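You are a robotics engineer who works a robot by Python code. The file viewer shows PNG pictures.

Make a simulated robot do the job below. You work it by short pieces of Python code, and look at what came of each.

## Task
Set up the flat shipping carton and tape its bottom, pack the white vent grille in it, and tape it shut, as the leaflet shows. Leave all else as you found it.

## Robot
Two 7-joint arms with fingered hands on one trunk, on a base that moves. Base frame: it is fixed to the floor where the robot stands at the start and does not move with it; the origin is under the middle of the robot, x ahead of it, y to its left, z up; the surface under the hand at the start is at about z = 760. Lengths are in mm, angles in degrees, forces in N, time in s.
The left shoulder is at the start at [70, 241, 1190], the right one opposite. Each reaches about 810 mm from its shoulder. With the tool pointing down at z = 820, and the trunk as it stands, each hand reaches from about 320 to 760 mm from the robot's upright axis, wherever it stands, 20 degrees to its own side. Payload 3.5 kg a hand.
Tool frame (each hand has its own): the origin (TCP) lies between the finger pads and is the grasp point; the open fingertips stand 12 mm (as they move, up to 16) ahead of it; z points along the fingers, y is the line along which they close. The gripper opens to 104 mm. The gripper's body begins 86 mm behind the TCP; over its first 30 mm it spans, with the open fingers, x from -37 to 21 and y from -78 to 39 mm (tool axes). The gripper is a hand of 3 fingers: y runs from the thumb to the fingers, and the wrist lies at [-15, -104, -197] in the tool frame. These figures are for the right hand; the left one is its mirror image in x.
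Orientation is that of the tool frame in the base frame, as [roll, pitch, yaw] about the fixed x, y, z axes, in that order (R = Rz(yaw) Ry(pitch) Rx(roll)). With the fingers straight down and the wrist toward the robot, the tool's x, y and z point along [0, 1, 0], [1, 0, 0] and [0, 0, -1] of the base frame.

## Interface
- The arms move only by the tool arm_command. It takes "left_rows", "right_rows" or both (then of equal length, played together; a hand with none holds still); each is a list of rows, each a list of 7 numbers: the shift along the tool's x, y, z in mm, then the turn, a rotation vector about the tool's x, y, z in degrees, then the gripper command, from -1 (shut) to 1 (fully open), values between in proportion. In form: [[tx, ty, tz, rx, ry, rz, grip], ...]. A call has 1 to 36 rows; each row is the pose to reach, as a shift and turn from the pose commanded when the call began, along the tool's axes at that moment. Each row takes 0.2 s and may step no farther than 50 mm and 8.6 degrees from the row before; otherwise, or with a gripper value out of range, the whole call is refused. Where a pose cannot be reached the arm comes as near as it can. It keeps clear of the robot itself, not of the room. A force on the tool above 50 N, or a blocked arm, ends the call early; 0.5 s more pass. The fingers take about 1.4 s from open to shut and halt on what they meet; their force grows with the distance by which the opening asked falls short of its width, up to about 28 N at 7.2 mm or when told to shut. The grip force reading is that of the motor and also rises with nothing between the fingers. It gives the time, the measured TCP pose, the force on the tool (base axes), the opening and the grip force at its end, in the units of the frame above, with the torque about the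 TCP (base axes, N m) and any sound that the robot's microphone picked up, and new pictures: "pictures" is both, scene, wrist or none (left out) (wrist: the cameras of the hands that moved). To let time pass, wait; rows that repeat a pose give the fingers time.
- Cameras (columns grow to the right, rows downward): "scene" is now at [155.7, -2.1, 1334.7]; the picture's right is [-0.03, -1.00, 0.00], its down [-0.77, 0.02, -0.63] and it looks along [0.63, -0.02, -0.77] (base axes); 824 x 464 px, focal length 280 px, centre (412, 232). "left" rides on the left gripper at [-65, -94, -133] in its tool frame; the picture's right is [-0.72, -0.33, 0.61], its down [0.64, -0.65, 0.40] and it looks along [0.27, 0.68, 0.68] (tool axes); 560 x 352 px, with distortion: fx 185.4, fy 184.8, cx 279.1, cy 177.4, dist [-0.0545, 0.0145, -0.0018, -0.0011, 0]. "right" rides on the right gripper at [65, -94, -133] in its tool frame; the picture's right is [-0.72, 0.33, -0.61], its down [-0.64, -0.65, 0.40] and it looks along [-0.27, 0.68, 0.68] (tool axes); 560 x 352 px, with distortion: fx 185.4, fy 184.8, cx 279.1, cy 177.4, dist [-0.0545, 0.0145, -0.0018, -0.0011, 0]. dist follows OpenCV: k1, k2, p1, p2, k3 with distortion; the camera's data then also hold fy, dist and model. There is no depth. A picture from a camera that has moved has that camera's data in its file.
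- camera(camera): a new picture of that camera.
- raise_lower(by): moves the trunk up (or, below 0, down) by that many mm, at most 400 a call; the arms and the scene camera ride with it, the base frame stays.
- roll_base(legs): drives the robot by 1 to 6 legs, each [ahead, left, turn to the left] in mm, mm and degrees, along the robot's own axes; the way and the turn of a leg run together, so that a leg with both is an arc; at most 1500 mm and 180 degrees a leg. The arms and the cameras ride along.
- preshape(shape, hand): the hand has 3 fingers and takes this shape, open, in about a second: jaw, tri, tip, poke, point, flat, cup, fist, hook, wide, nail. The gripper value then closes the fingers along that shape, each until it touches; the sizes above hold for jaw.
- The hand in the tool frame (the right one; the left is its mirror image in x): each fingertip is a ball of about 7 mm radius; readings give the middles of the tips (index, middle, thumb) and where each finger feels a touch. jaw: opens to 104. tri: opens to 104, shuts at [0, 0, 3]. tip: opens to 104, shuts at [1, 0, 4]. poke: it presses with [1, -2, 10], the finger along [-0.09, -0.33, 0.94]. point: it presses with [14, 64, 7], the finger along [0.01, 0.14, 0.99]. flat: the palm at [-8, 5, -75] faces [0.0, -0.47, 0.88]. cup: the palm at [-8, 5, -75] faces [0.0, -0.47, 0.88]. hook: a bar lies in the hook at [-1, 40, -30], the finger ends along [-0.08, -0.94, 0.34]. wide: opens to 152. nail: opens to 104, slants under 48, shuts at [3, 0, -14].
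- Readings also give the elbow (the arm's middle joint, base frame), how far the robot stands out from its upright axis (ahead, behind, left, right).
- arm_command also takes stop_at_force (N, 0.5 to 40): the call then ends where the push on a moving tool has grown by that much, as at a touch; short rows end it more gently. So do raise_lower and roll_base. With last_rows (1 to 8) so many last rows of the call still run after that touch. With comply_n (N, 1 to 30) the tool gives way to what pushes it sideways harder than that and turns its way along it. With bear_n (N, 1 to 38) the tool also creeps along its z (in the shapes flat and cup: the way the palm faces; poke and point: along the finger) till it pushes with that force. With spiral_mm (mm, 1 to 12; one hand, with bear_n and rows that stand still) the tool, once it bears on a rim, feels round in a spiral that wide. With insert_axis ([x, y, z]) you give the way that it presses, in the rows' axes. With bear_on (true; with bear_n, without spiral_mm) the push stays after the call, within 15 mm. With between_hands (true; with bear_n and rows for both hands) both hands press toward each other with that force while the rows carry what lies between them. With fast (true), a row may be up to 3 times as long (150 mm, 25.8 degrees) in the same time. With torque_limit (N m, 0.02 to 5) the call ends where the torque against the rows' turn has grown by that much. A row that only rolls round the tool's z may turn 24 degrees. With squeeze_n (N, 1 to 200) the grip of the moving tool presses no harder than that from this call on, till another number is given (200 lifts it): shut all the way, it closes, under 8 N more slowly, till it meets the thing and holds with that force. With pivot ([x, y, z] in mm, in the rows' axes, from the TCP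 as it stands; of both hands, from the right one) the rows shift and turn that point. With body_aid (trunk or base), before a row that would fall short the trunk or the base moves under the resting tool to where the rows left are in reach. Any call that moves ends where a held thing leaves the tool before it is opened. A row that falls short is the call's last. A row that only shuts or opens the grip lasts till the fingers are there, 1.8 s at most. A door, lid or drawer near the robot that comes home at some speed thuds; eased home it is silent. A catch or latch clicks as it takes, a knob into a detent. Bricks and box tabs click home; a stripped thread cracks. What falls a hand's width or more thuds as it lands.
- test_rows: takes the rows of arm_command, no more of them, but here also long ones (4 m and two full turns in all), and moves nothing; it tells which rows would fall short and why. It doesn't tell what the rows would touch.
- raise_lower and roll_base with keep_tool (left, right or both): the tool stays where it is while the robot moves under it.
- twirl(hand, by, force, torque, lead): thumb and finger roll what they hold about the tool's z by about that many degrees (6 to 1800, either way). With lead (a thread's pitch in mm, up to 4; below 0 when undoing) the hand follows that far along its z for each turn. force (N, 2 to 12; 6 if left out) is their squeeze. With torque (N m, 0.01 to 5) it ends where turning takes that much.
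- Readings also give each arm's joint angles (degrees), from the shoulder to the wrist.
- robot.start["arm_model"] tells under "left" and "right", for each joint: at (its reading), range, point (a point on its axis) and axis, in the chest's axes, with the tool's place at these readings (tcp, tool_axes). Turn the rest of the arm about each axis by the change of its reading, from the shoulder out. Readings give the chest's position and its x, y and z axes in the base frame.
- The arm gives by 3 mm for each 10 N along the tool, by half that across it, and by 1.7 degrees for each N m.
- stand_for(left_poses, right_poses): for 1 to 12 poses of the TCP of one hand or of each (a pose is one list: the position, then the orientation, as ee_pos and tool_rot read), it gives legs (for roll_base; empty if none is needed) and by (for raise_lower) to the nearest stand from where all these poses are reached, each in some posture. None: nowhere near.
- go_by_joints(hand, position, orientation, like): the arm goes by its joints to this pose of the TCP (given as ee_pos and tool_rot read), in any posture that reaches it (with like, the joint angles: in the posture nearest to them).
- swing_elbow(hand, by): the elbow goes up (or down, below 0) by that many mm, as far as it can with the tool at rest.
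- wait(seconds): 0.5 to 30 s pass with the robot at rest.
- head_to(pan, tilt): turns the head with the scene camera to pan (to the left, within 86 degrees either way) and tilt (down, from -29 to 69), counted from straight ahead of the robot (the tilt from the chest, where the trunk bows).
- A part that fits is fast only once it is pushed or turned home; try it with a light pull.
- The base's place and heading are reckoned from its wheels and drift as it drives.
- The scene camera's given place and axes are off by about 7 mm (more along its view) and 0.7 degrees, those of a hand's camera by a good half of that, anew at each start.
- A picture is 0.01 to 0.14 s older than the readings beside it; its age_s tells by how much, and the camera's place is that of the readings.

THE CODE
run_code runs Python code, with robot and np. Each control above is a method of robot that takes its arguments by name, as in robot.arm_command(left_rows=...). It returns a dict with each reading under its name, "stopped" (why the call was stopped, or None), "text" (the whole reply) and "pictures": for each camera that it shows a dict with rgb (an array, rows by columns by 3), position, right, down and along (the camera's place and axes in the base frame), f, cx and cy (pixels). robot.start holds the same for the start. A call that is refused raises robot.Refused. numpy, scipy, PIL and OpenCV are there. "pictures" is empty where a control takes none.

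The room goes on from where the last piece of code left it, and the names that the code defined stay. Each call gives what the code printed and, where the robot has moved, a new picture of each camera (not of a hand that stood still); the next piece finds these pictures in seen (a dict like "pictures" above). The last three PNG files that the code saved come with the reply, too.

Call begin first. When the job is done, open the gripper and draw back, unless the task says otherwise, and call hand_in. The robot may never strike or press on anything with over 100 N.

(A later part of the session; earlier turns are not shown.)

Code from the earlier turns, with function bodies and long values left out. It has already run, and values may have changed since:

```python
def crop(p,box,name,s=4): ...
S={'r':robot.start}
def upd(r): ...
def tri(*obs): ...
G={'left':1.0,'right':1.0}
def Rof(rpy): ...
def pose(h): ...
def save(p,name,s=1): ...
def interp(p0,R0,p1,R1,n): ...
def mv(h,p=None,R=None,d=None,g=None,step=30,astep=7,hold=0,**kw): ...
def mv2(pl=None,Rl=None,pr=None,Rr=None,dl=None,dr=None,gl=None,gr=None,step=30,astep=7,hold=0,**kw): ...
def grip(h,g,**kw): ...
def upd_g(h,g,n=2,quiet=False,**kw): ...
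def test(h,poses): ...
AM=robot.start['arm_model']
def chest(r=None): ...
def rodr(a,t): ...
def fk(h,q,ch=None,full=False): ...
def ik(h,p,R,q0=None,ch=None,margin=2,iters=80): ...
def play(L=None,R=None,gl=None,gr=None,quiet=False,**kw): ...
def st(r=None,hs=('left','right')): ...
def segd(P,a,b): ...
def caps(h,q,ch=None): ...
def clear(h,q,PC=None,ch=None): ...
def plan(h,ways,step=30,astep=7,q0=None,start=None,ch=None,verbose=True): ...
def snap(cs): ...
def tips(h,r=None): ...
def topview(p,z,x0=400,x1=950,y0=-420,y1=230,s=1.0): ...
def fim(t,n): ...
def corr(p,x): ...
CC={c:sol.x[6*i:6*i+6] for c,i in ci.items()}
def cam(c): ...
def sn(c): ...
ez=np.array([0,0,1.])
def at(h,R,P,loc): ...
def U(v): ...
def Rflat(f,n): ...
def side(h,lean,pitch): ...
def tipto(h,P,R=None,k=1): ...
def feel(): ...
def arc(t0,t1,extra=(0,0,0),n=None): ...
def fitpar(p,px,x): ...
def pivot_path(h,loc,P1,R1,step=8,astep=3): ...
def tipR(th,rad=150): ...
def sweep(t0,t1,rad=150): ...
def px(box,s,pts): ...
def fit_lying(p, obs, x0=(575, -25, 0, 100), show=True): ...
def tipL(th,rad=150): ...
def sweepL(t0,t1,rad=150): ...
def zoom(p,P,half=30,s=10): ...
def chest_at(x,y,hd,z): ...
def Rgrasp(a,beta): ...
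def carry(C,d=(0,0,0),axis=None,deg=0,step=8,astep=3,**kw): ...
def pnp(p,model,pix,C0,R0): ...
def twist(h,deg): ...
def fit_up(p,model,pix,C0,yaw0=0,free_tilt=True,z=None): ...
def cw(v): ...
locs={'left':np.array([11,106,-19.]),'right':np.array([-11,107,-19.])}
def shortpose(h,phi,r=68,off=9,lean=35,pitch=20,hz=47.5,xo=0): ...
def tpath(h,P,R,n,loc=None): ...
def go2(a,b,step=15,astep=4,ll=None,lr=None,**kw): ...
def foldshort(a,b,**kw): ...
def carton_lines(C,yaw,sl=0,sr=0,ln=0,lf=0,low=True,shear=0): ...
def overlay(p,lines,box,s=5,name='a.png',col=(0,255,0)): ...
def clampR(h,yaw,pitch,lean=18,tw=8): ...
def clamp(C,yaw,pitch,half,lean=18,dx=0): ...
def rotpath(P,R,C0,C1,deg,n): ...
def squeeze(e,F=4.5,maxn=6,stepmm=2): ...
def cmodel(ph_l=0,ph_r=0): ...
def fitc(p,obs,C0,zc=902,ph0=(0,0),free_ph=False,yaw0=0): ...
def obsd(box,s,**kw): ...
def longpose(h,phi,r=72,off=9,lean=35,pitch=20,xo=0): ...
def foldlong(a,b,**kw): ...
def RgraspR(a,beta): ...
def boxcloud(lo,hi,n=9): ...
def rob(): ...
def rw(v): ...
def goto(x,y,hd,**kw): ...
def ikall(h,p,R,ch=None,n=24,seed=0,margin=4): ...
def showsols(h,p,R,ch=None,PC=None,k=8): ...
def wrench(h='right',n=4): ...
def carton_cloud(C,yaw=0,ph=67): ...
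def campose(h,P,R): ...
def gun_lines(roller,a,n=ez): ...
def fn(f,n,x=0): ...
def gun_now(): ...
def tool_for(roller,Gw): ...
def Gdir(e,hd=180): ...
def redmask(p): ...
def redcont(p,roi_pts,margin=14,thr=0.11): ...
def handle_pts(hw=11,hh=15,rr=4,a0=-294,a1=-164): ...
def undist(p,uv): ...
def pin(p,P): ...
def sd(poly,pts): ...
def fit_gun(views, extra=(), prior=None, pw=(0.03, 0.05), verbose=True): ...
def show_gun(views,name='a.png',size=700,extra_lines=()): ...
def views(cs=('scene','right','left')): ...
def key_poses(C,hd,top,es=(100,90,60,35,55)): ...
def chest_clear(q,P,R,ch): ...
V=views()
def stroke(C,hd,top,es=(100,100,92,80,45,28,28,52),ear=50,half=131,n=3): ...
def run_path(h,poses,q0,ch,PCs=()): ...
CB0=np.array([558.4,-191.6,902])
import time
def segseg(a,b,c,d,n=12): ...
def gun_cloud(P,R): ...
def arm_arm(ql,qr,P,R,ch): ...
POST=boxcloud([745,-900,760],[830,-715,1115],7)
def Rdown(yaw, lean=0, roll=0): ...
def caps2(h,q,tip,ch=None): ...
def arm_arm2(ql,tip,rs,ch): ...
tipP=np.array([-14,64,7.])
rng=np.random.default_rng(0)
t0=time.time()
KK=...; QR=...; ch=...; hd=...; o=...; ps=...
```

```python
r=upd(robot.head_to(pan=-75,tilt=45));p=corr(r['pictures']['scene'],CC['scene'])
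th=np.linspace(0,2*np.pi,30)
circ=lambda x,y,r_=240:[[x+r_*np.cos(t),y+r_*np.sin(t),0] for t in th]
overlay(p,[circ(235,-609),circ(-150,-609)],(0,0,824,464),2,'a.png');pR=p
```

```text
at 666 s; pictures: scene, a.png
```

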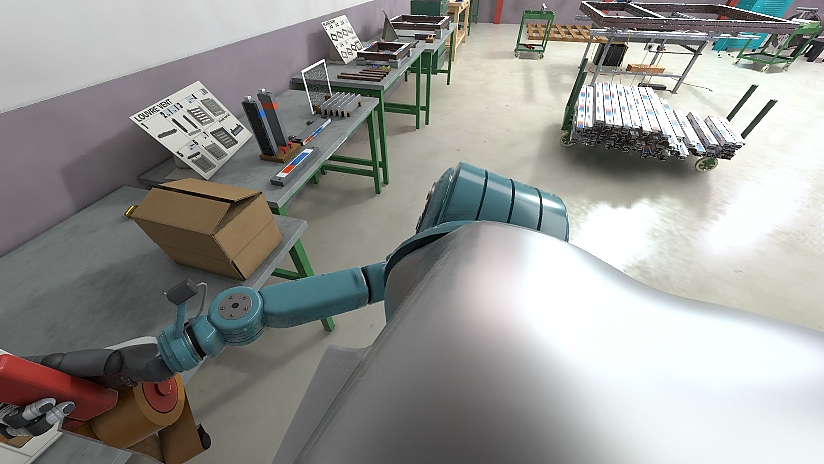

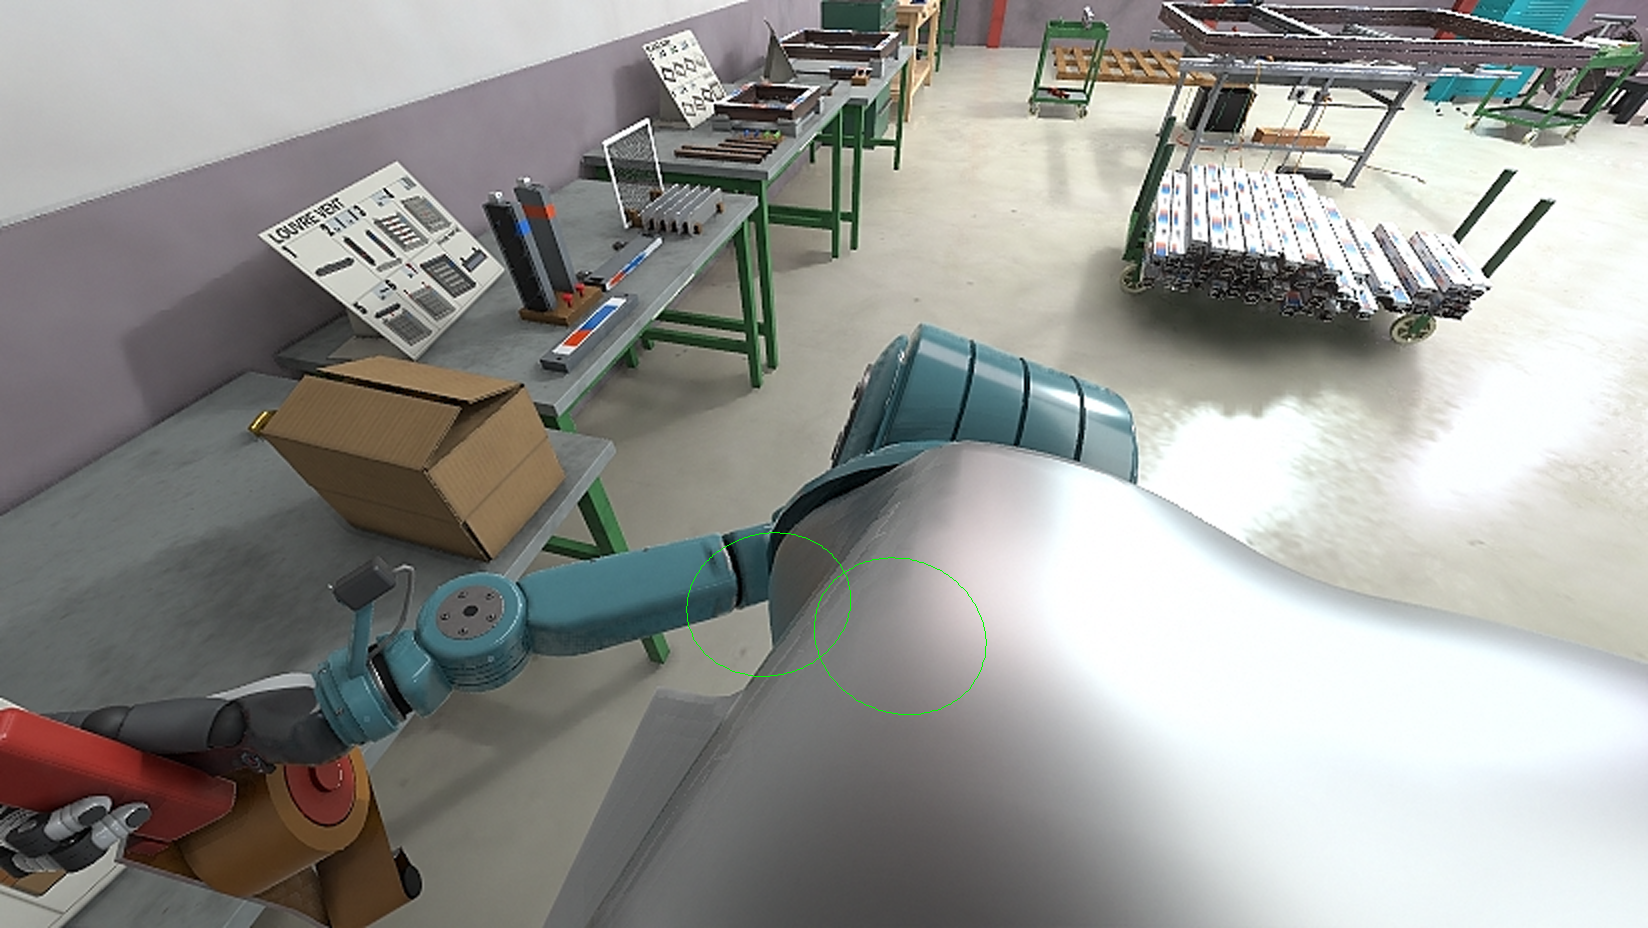

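```python
r=upd(robot.head_to(pan=-10,tilt=48))
ST=(235,-609,62);ch=chest_at(*ST,1295)
ps,KK=stroke(CB0,180,953,es=(100,100,92,80,33,28,28,52));QR=run_path('right',ps,[40,60,-60,80,90,-20,60],ch,[POST]);print(QR[1:],QR[0][0].round(),QR[0][-4].round())
def from_stance(P,R,ST):
    o,Rb=rob();Rs=Rof([0,0,ST[2]]);return o+Rb@Rs.T@(np.array(P)-[ST[0],ST[1],0]),Rb@Rs.T@R
Pc,Rcar=from_stance(*tool_for([720,-192,1060],Gdir(92,180)),ST)
print(gun_now()[0].round(),gun_now()[1].round(2))
pl=plan('right',[(Pc,Rcar)],step=20,astep=5);print(test('right',pl))
```

```text
(np.float64(14.030467214355156), np.float64(41.72866281330326), [34]) [ 37.  29. -18.  61. 145. -40.  12.] [  59.   -3. -108.   90.  141.   59.  -28.]
[207. 234. 881.] [[-0.02  0.73 -0.68]
 [-0.05 -0.68 -0.73]
 [-1.    0.01  0.05]]
  [ 406.   85. 1299.] q [ 50.  45. -30.  90. 120. -19.  54.] err 0.0 leaflet (323, 'fing')
every row is in reach
right fingertips at the last pose, as now bent (base frame): [[388.0, 45.0, 1289.0], [386.0, 46.0, 1270.0], [447.0, 19.0, 1322.0]]
at 668 s; pictures: scene
```

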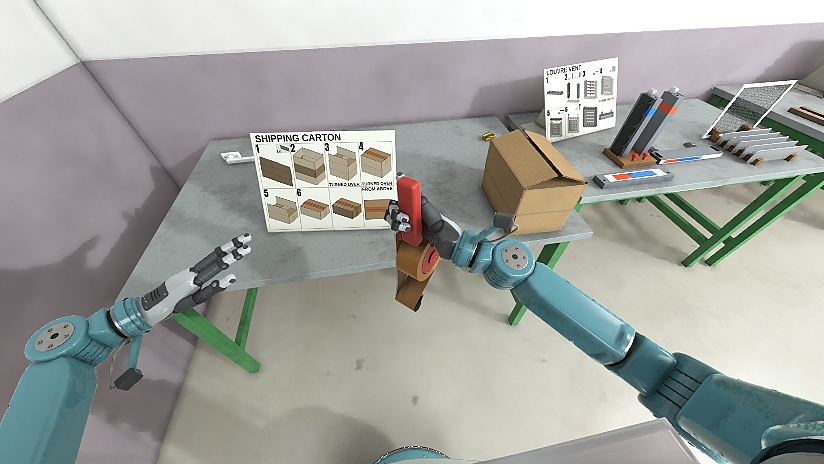

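```python
r=play(R=pl)
r=mv('left',d=[-40,0,130])
r=goto(-220,-609,62)
print(S['r']['right_gripper_width'])
```

```text
R [404.9, 87.0, 1299.0] [-22.7, -65.4, -78.2] F [0.1, 0.3, -4.3] T [0.29, -0.01, 0.02] w 2.9 gf 28.0 q [50, 45, -30, 90, 120, -19, 54]
   right_touch : [[8.5, -6.2, -46.4], [-8.7, -6.2, -55.2], [21.2, -9.0, -71.7]]
L [209.2, 557.6, 1090.3] [130.2, 0.0, 30.1] F [-0.2, -0.3, 0.2] T [0.02, 0.03, -0.01] w 0.0 gf 0.0 q [3, 38, 17, 109, 115, -66, -61]
   right_touch : [[8.1, -7.8, -47.3], [-8.6, -6.3, -54.6], [21.4, -8.9, -71.8]]
base [-221.3, -577.0, 62.0] None chest [-206.6, -549.2, 1278.0]
2.9
at 681 s; pictures: scene, right, left
```

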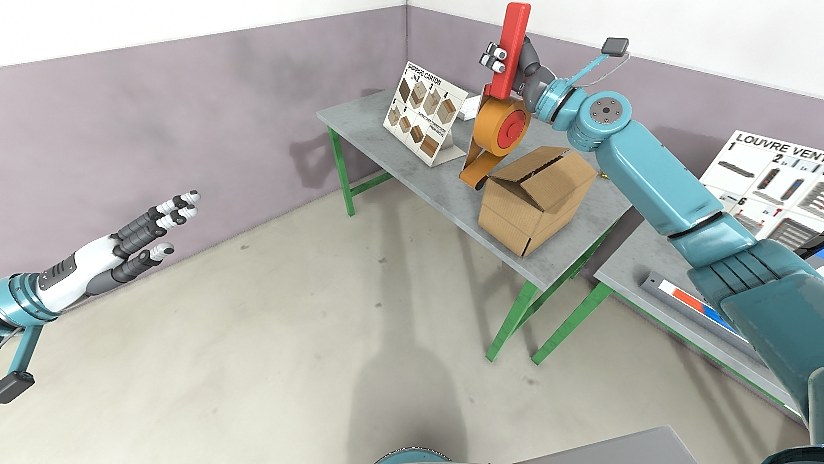

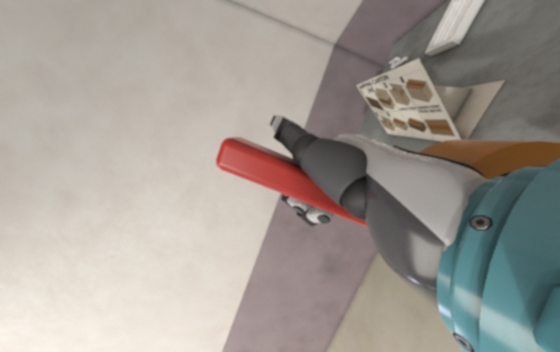

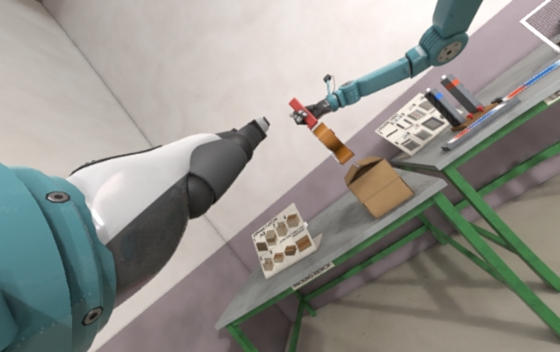

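```python
def carton_lines(C,yaw=0,ph=(66,66),up=True):
    Rz=Rof([0,0,yaw]);W=lambda v:np.array(C)+np.array(v,float)@Rz.T;L=[]
    for z in (51,-51,-141): L.append(W([[131,92,z],[-131,92,z],[-131,-92,z],[131,-92,z],[131,92,z]]))
    for a in (1,-1):
        for b in (1,-1): L.append(W([[131*a,92*b,51],[131*a,92*b,-141]]))
    for b,p_ in zip((1,-1),ph):
        y=b*(90-90*np.sin(np.radians(p_)));z=51+90*np.cos(np.radians(p_));L.append(W([[130,90*b,51],[130,y,z],[-130,y,z],[-130,90*b,51]]))
    return L
r=goto(40,-609,62)
r=upd(robot.head_to(pan=-35,tilt=42));p=corr(r['pictures']['scene'],CC['scene']);pS1=p
bx=lambda lo,hi:[[[x,y,lo[2]],[x,y,hi[2]]] for x in (lo[0],hi[0]) for y in (lo[1],hi[1])]+[[[lo[0],lo[1],z],[hi[0],lo[1],z],[hi[0],hi[1],z],[lo[0],hi[1],z],[lo[0],lo[1],z]] for z in (lo[2],hi[2])]
overlay(p,carton_lines(CB0)+bx([745,-900,760],[830,-715,1115])+[[[390,330,760],[410,-381,760],[1230,-381,760]]],(0,0,824,464),2,'a.png');
```

```text
base [31.8, -602.3, 61.5] None chest [48.2, -582.0, 1278.3]
at 684 s; pictures: scene, right, left, a.png
```

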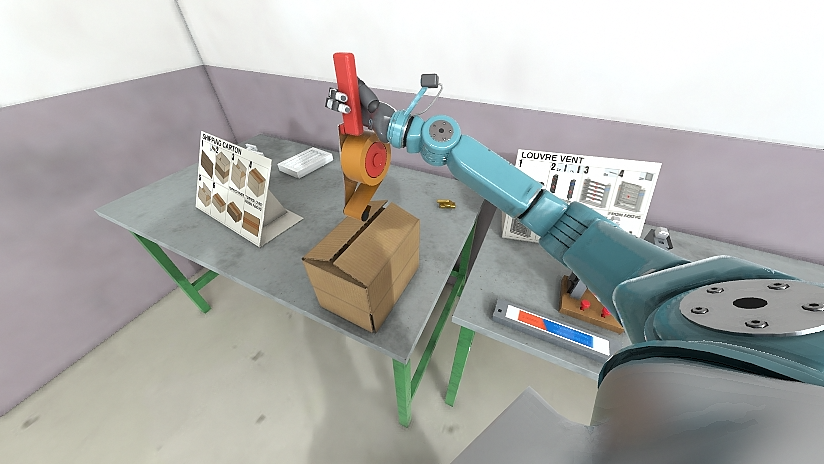

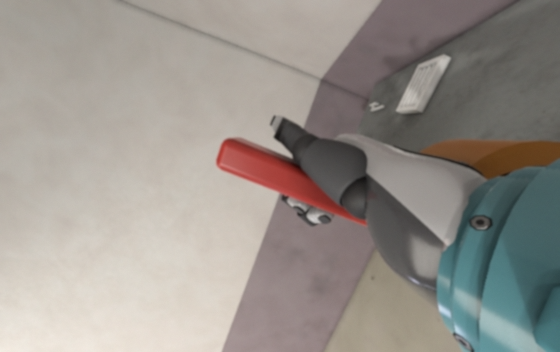

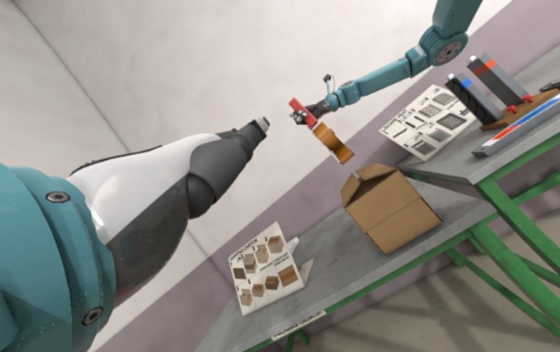

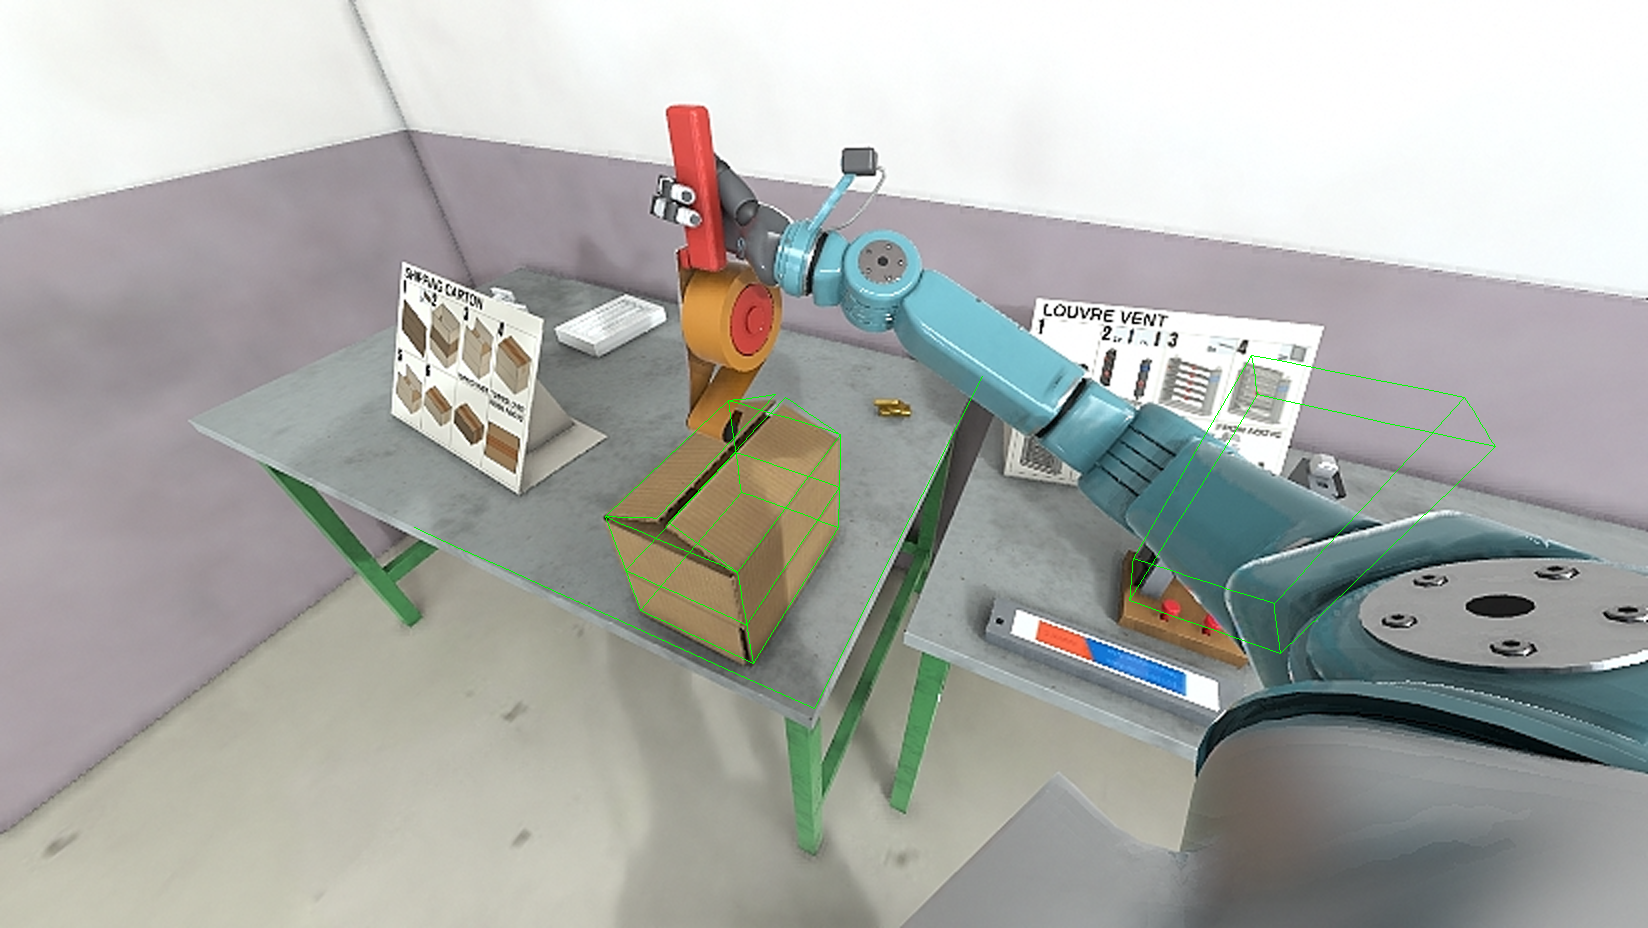

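```python
pl_=sn('left')
print(tri((V[0][0],687,119),(pR,248,98),(pl_,452,76)),tri((V[0][0],713,117),(pR,263,91),(pS1,662,232),(pl_,472,56)))
ch=chest_at(*ST,1280);q=S['r']['right_joint angles'];print([a.round() for a in fk('right',q,ch,True)[2]])
```

```text
(array([ 777.2, -738.9, 1027.2]), [5.1, 4.6, 8.8]) (array([ 761.9, -813.5, 1037.5]), [4.9, 6.8, 6.0, 4.8])
[array([ 412., -646., 1278.]), array([ 471., -678., 1278.]), array([ 549., -668., 1234.]), array([ 735., -619., 1142.]), array([ 767., -533., 1160.]), array([ 782., -358., 1229.]), array([ 772., -305., 1240.])]
at 684 s; pictures: none, as the robot has not moved
```

```python
POST=boxcloud([735,-850,760],[810,-712,1045],7)
r=goto(228,-607,62,stop_at_force=8)
r=upd(robot.head_to(pan=-12,tilt=52));p=corr(r['pictures']['scene'],CC['scene']);pS2=p
box=(290,110,560,330);overlay(p,carton_lines(CB0),box,5,'a.png');crop(p,box,'b.png',5)
```

```text
base [228.3, -611.2, 61.5] None chest [241.0, -587.4, 1278.7]
at 691 s; pictures: scene, right, left, a.png, b.png
```

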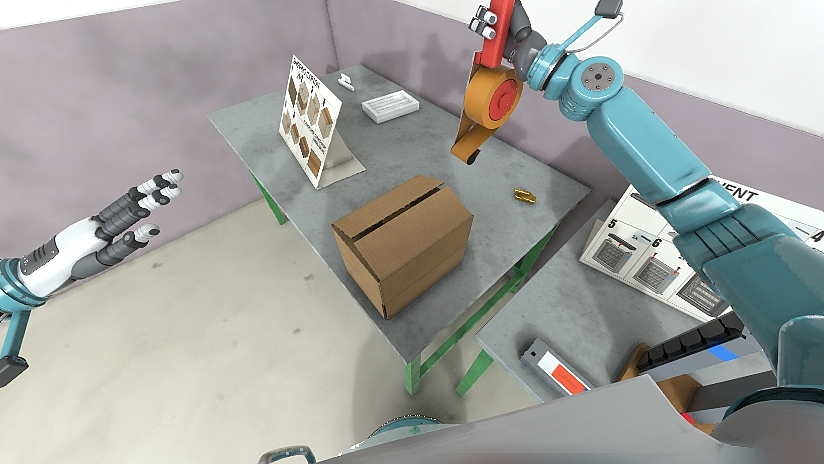

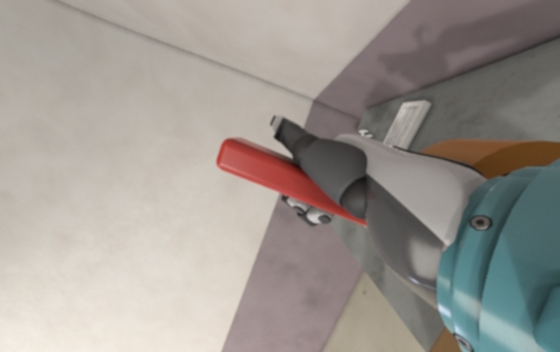

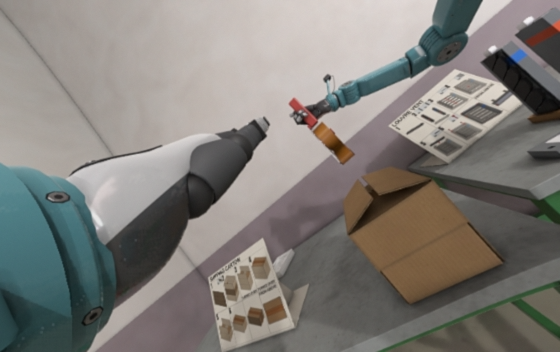

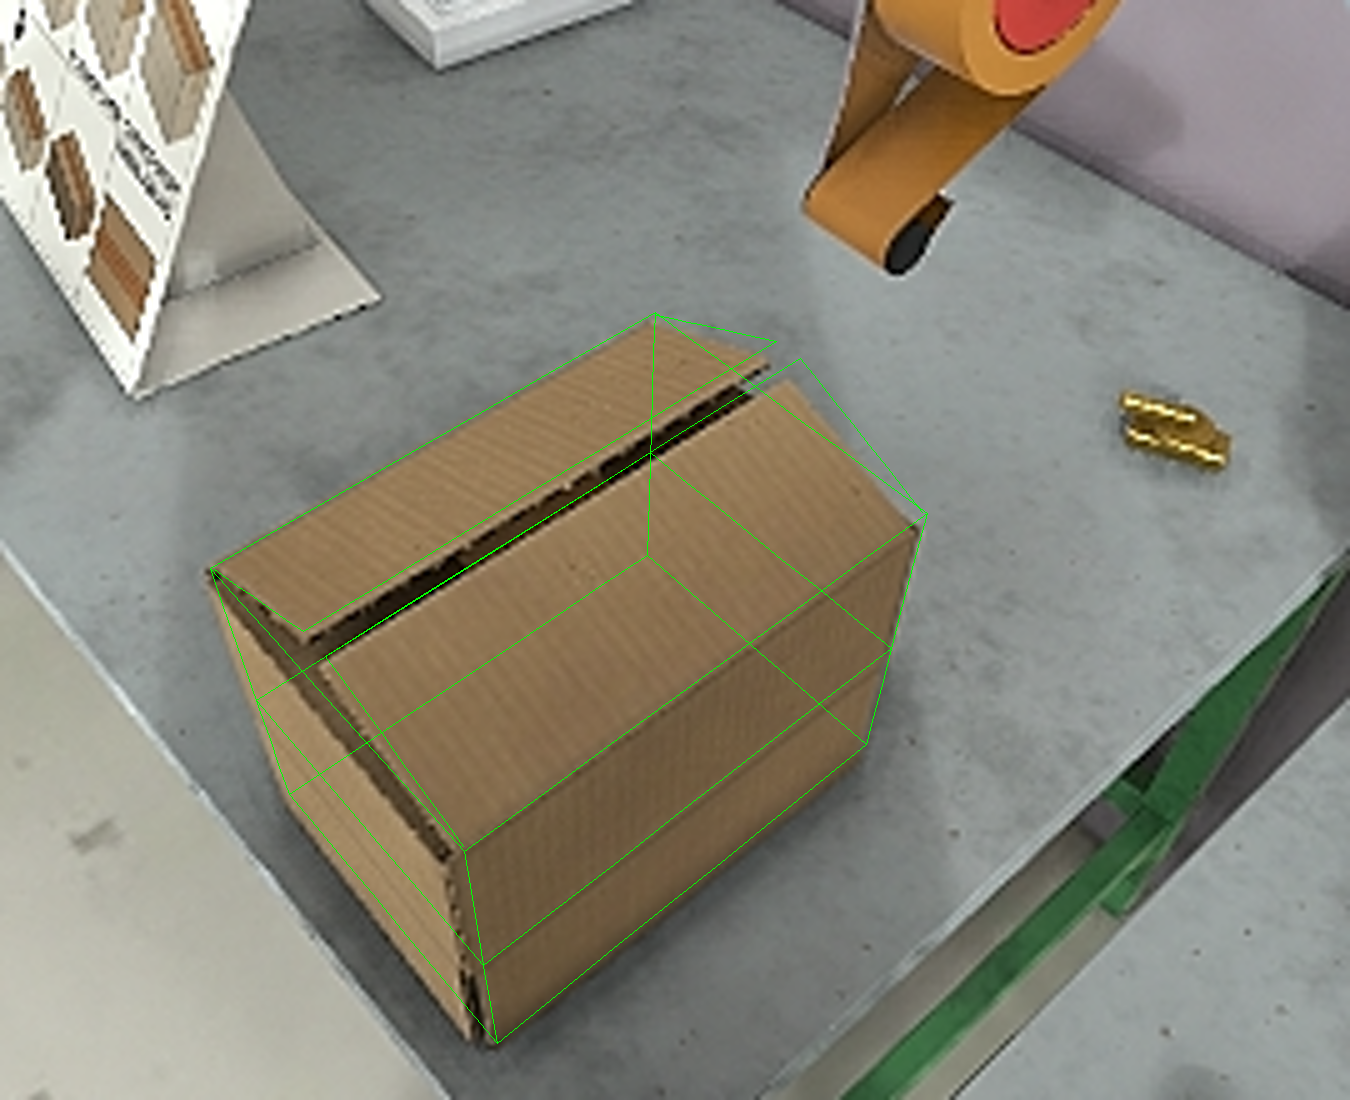

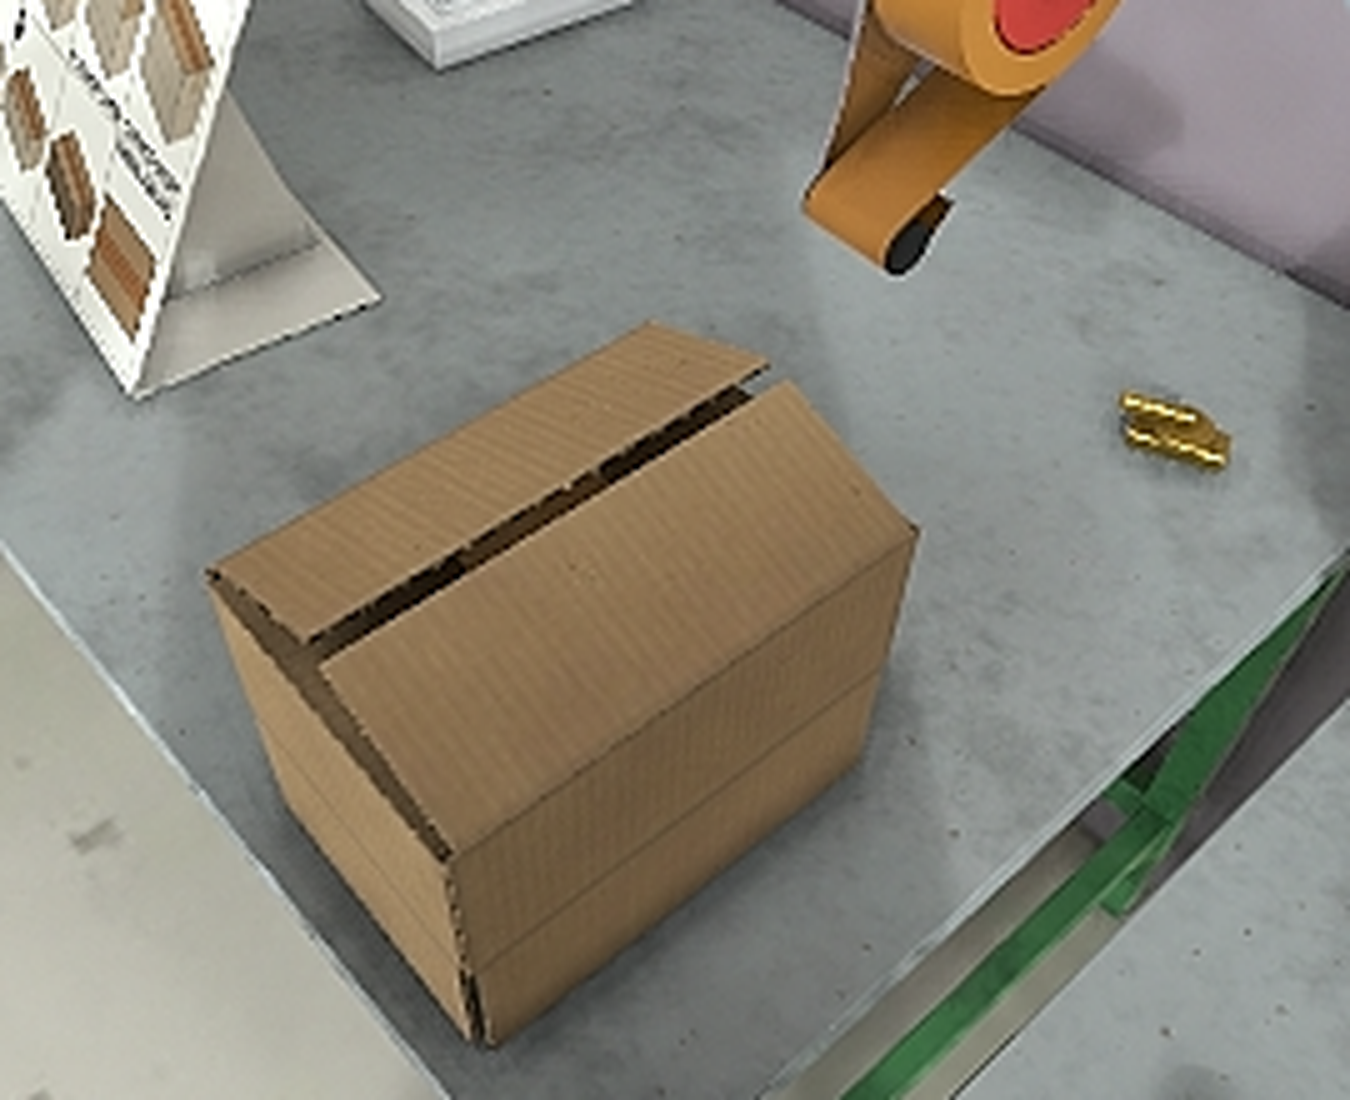

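```python
ob=obsd(box,5,tln=(206,573),tlf=(652,319),trf=(920,528),trn=(452,856),eln=(305,643),elf=(770,360),ern=(321,665),erf=(790,381),brn=(472,975),brf=(881,672),grn=(490,1047),grf=(862,762))
x=fitc(pS2,ob,CB0,ph0=(67,67),free_ph=True)
CB1=np.array([x[0],x[1],902]);YB=x[2]
ch=chest()
for yaw in (0,20,40,60):
  for pit in (0,10):
    f=Rof([0,pit,yaw])[:,0];R=Rflat(f,-ez);P=np.array([CB1[0]-45,CB1[1],955.])-R@np.array([8,5,-75.])
    q,e=ik('left',P,R,[40,30,-50,80,0,0,0],ch);J=fk('left',q,ch,True)[2]
    print(yaw,pit,q.round(),round(e,1),J[3].round(),J[5].round(),'tip',(P+R@locs['left']).round(),'cam',(P+R@[-65,-94,-133]).round())
print(S['r']['left_fingertips'],S['r']['left_joint angles'])
```

```text
C [ 553.  -194.6] yaw -1.0 shear 0.2 flaps [68.1 70.8] res 2.74
0 0 [ 62.  19. -93.  76.  44.  -6.  18.] 0.1 [  95. -204. 1117.] [ 354. -188. 1012.] tip [ 623. -192.  953.] cam [ 393. -268.  960.]
0 10 [ 64.  18. -92.  78.  56. -19.   9.] 0.0 [ 101. -199. 1128.] [ 366. -187. 1037.] tip [ 621. -192.  933.] cam [ 396. -268.  980.]
20 0 [ 31.   9. -52.  84.  12. -30.  16.] 0.1 [  90. -311. 1016.] [ 361. -241. 1012.] tip [ 615. -152.  953.] cam [ 425. -302.  960.]
20 10 [ 36.  10. -56.  85.  17. -43.  17.] 0.0 [  98. -291. 1030.] [ 372. -236. 1037.] tip [ 613. -153.  933.] cam [ 428. -301.  980.]
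40 0 [ 14. -13. -29.  85. -20. -35.  14.] 0.1 [ 146. -432.  995.] [ 385. -288. 1012.] tip [ 595. -118.  953.] cam [ 467. -324.  960.]
40 10 [ 20.  -9. -35.  86. -14. -51.  19.] 0.3 [ 144. -398.  999.] [ 394. -280. 1037.] tip [ 593. -119.  933.] cam [ 469. -323.  980.]
60 0 [ 13. -21. -30.  78. -56. -43.  48.] 0.0 [ 177. -455. 1008.] [ 425. -324. 1011.] tip [563. -93. 953.] cam [ 514. -330.  960.]
60 10 [ 16. -21. -31.  80. -43. -55.  38.] 0.2 [ 184. -443. 1011.] [ 431. -314. 1038.] tip [562. -95. 933.] cam [ 515. -328.  980.]
[[-11.5, 95.7, -24.9], [11.0, 106.3, -18.9], [-40.2, 56.9, -47.1]] [3.4, 37.7, 17.2, 109.0, 114.6, -65.8, -61.5]
at 691 s; pictures: none, as the robot has not moved
```

```python
r=upd(robot.preshape(shape='jaw',hand='left'));G['left']=1
RH1=Rdown(48,8);PH1=np.array([CB1[0]-60,CB1[1]+1,1025.])
CT=carton_cloud(CB1,YB)
p0,R0=pose('left')
pl=plan('left',[((p0+PH1)/2+[0,0,20],interp(p0,R0,PH1,RH1,2)[0][1]),(PH1,RH1)],step=25,astep=6)
print(test('left',pl))
q=S['r']['left_joint angles']
for P,R in pl[::3]+[pl[-1]]:
    q,e=ik('left',P,R,q);print(P.round(),q.round(),clear('left',q,CT))
```

```text
[ 348. -152. 1078.] q [ 22.  31. -18. 132.  41. -64.  10.] err 0.1 leaflet (430, 'fing')
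  [ 493. -194. 1025.] q [ 40.  -4. -44. 104.  -1. -94.  33.] err 0.1 leaflet (373, 'fing')
every row is in reach
left fingertips at the last pose, as now bent (base frame): [[537.0, -153.0, 1031.0], [524.0, -142.0, 1029.0], [459.0, -237.0, 1014.0]]
[ 224. -117. 1089.] [  3.  38.  14. 114. 108. -59. -54.] (208, 'fing')
[ 286. -134. 1083.] [  8.  43.  -3. 127.  76. -46. -19.] (155, 'fing')
[ 348. -152. 1078.] [ 22.  32. -18. 132.  41. -64.  10.] (116, 'fing')
[ 410. -170. 1055.] [ 31.  16. -33. 126.  18. -81.  23.] (58, 'thumb')
[ 472. -188. 1033.] [ 38.   1. -42. 111.   2. -92.  31.] (27, 'thumb')
[ 493. -194. 1025.] [ 41.  -3. -45. 104.  -1. -94.  34.] (26, 'thumb')
at 692 s; pictures: scene, left
```

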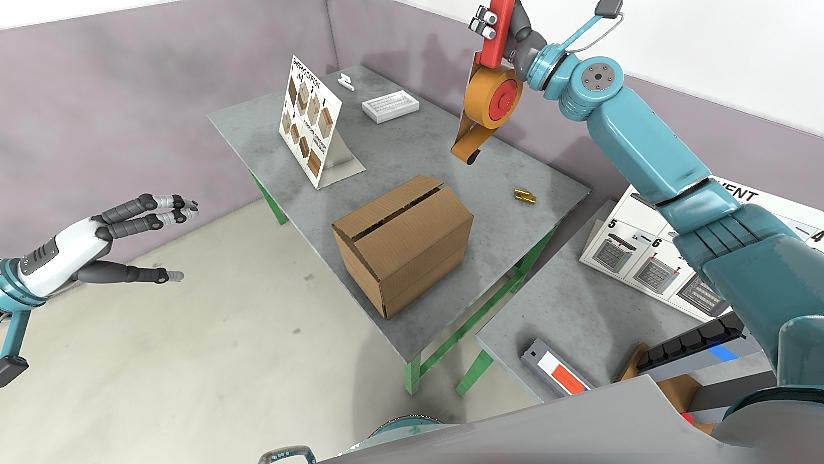

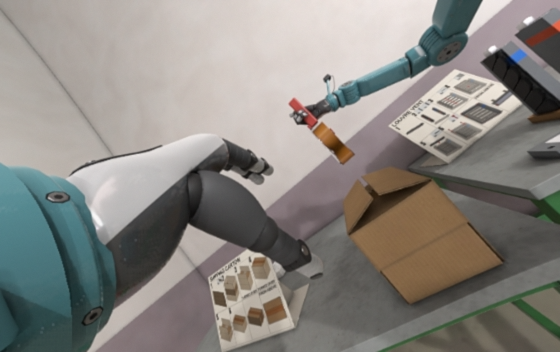

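```python
RH1=Rdown(48,1)
p0,R0=pose('left')
pl=plan('left',[((p0+PH1)/2+[0,0,30],interp(p0,R0,PH1,RH1,2)[0][1]),(PH1,RH1)],step=25,astep=6,verbose=False)
r=play(L=pl,gl=0.1)
HD=180+YB;tv=Rof([0,0,HD])[:,0];nv=np.cross(ez,tv)  # nv: hub side
print(tv,nv,Gdir(90,HD)[:,2])
def gp(s,z,e,lat=0,top=953): return tool_for(np.array([CB1[0],CB1[1],top+z])+s*tv+lat*nv,Gdir(e,HD))
pl=plan('right',[gp(-190,100,95),gp(-190,-45,100)],step=15,astep=4)
print(test('right',pl))
```

```text
L [492.4, -192.0, 1024.6] [179.3, -0.3, 138.1] F [1.1, -0.8, -0.4] T [0.01, -0.02, 0.01] w 56.8 gf 0.0 q [54, 2, -54, 98, 16, -97, 46]
   right_touch : [[8.3, -6.3, -47.9], [-9.1, -6.6, -56.2], [21.1, -8.9, -71.0]]
[-1.    0.02  0.  ] [-0.02 -1.    0.  ] [-0.02 -1.    0.  ]
  [ 752. -163. 1292.] q [ 49.  41. -24.  81. 124. -26.  48.] err 0.0 leaflet (417, 'fing')
  [ 772. -163. 1146.] q [ 39.  26.  -9.  61. 133. -42.  21.] err 0.0 leaflet (360, 'fing')
every row is in reach
right fingertips at the last pose, as now bent (base frame): [[798.0, -199.0, 1132.0], [794.0, -201.0, 1114.0], [853.0, -159.0, 1159.0]]
at 695 s; pictures: scene, left
```

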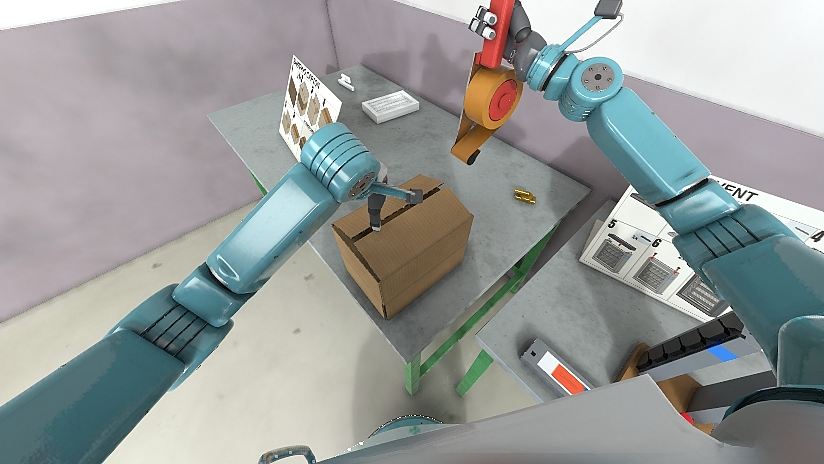

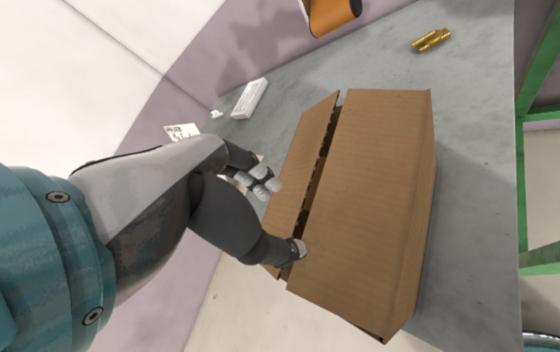

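```python
print(S['r']['left_fingertips'],tips('left').round())
FL0,_=wrench('left',2);print(FL0)
for z in (990,978,972,968):
    p,R=pose('left');r=mv('left',[PH1[0],PH1[1]-1,z],RH1,step=5,hold=2,quiet=True,stop_at_force=15)
    print(z,r['left_ee_pos'],r.get('left_mean force'),r['left_gripper_width'],tips('left')[:,2].round(1))
```

```text
[[-7.2, 35.6, 3.8], [11.1, 35.6, 4.3], [-1.1, -35.6, 3.7]] [[ 522. -170. 1021.]
 [ 508. -158. 1021.]
 [ 469. -219. 1020.]]
[-0.08 -0.02 -0.01]
990 [492.9, -195.1, 991.3] [-0.3, 0.65, 0.83] 56.8 [988.3 987.8 986.8]
978 [493.7, -195.7, 980.1] [0.43, 0.07, 3.59] 56.8 [976.8 976.3 976.3]
972 [493.0, -194.2, 971.8] [0.12, -0.41, 5.03] 57.2 [969.3 968.2 967.8]
968 [491.8, -195.2, 968.3] [-0.27, -0.26, 5.8] 57.4 [965.7 964.8 964.7]
at 701 s; pictures: scene, left
```

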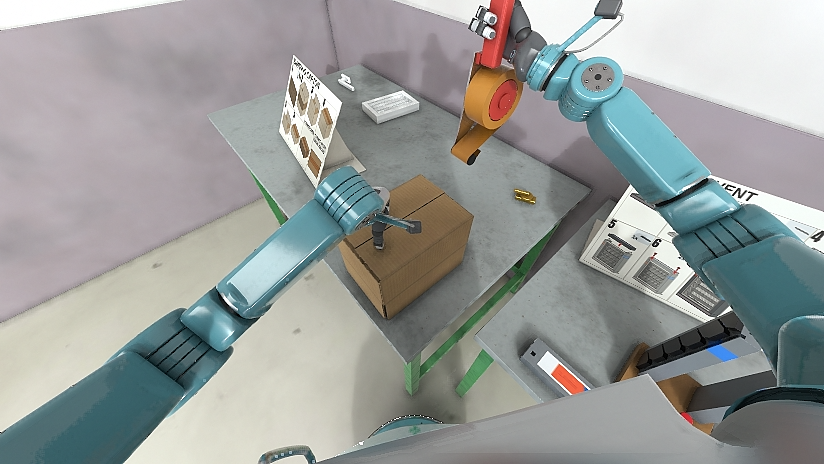

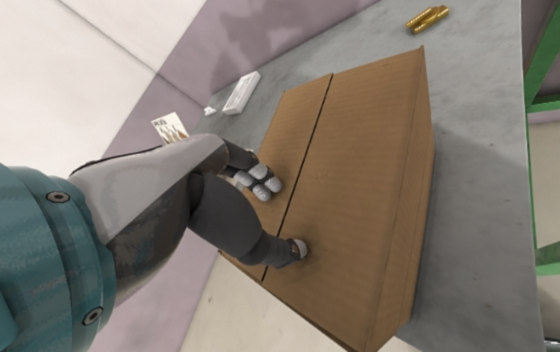

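```python
for z in (965,962,960,958):
    p,R=pose('left');r=mv('left',[PH1[0],PH1[1]-1,z],RH1,step=5,hold=3,quiet=True)
    print(z,r['left_ee_pos'],r.get('left_mean force'),r['left_gripper_width'],tips('left')[:,2].round(1))
    if r['left_mean force'][2]>14: break
```

```text
965 [493.4, -193.0, 965.1] [0.03, -0.76, 8.33] 53.9 [961.  962.5 962.1]
962 [493.3, -193.8, 965.8] [2.29, 1.74, 12.2] 49.0 [962.5 963.7 963.4]
960 [493.8, -195.6, 964.4] [1.53, 1.61, 21.52] 50.2 [960.5 962.1 961.5]
at 705 s; pictures: scene, left
```

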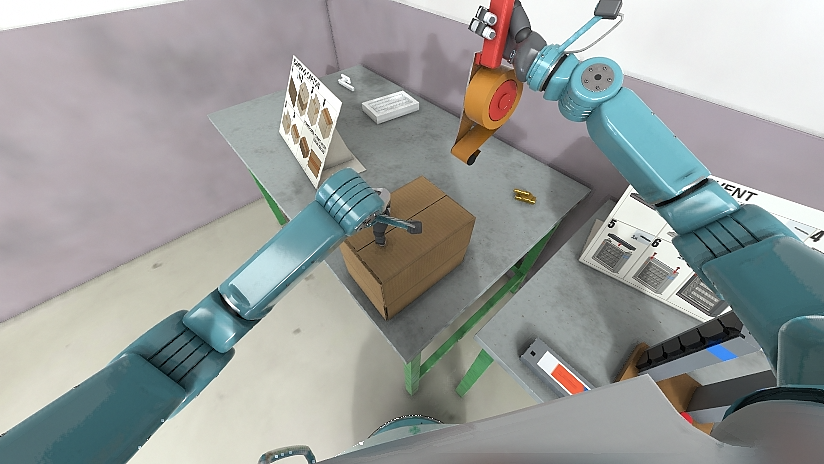

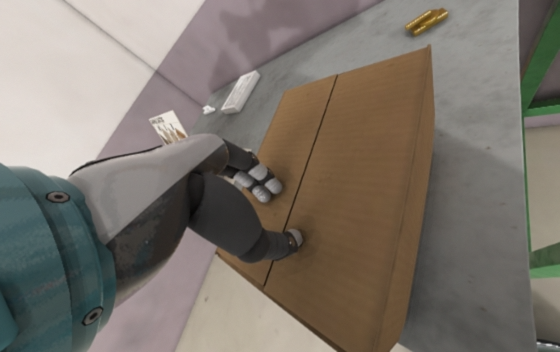

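```python
r=mv('left',d=[0,0,1.3],hold=3,quiet=True);print(r['left_mean force'])
pl=plan('right',[gp(-190,100,95),gp(-180,20,98)],step=15,astep=4,verbose=False)
r=play(R=pl+[pl[-1]]*2)
V=views(('scene','left','right'))
box=(300,120,520,330);crop(V[0][0],box,'b.png',5);pS3=V[0][0];pL3=V[1][0]
PG,RG=fit_gun(V);show_gun(V,'a.png',600)
crop(pL3,(200,0,460,352),'c.png',4)
```

```text
[1.11, 1.9, 18.25]
R [754.6, -159.4, 1210.4] [-26.6, -59.6, -14.4] F [0.1, 0.1, -3.8] T [0.16, 0.17, -0.01] w 2.6 gf 28.3 q [40, 32, -15, 75, 127, -32, 35]
   left_mean force : [1.68, 1.18, 18.19]
   left_touch : [[-8.9, 35.9, 12.2], [10.0, 33.3, 11.2], [-5.7, -30.5, 11.1]]
   right_mean force : [-0.12, 0.02, -4.36]
   right_touch : [[8.1, -7.2, -47.9], [-9.3, -7.2, -55.9], [21.0, -8.5, -72.0]]
gun shift(a,u,n) [-0.   0.4  0.4] rot [ 2.5 -2.1 -0.5] roller moved (gun axes) [-0.4 -1.6  7.2] npts [225, 0, 242]
crop (393, 16) scale 3.297
crop (9, 0) scale 1.714
crop (210, 2) scale 1.714
at 709 s; pictures: scene, right, b.png, a.png, c.png
```

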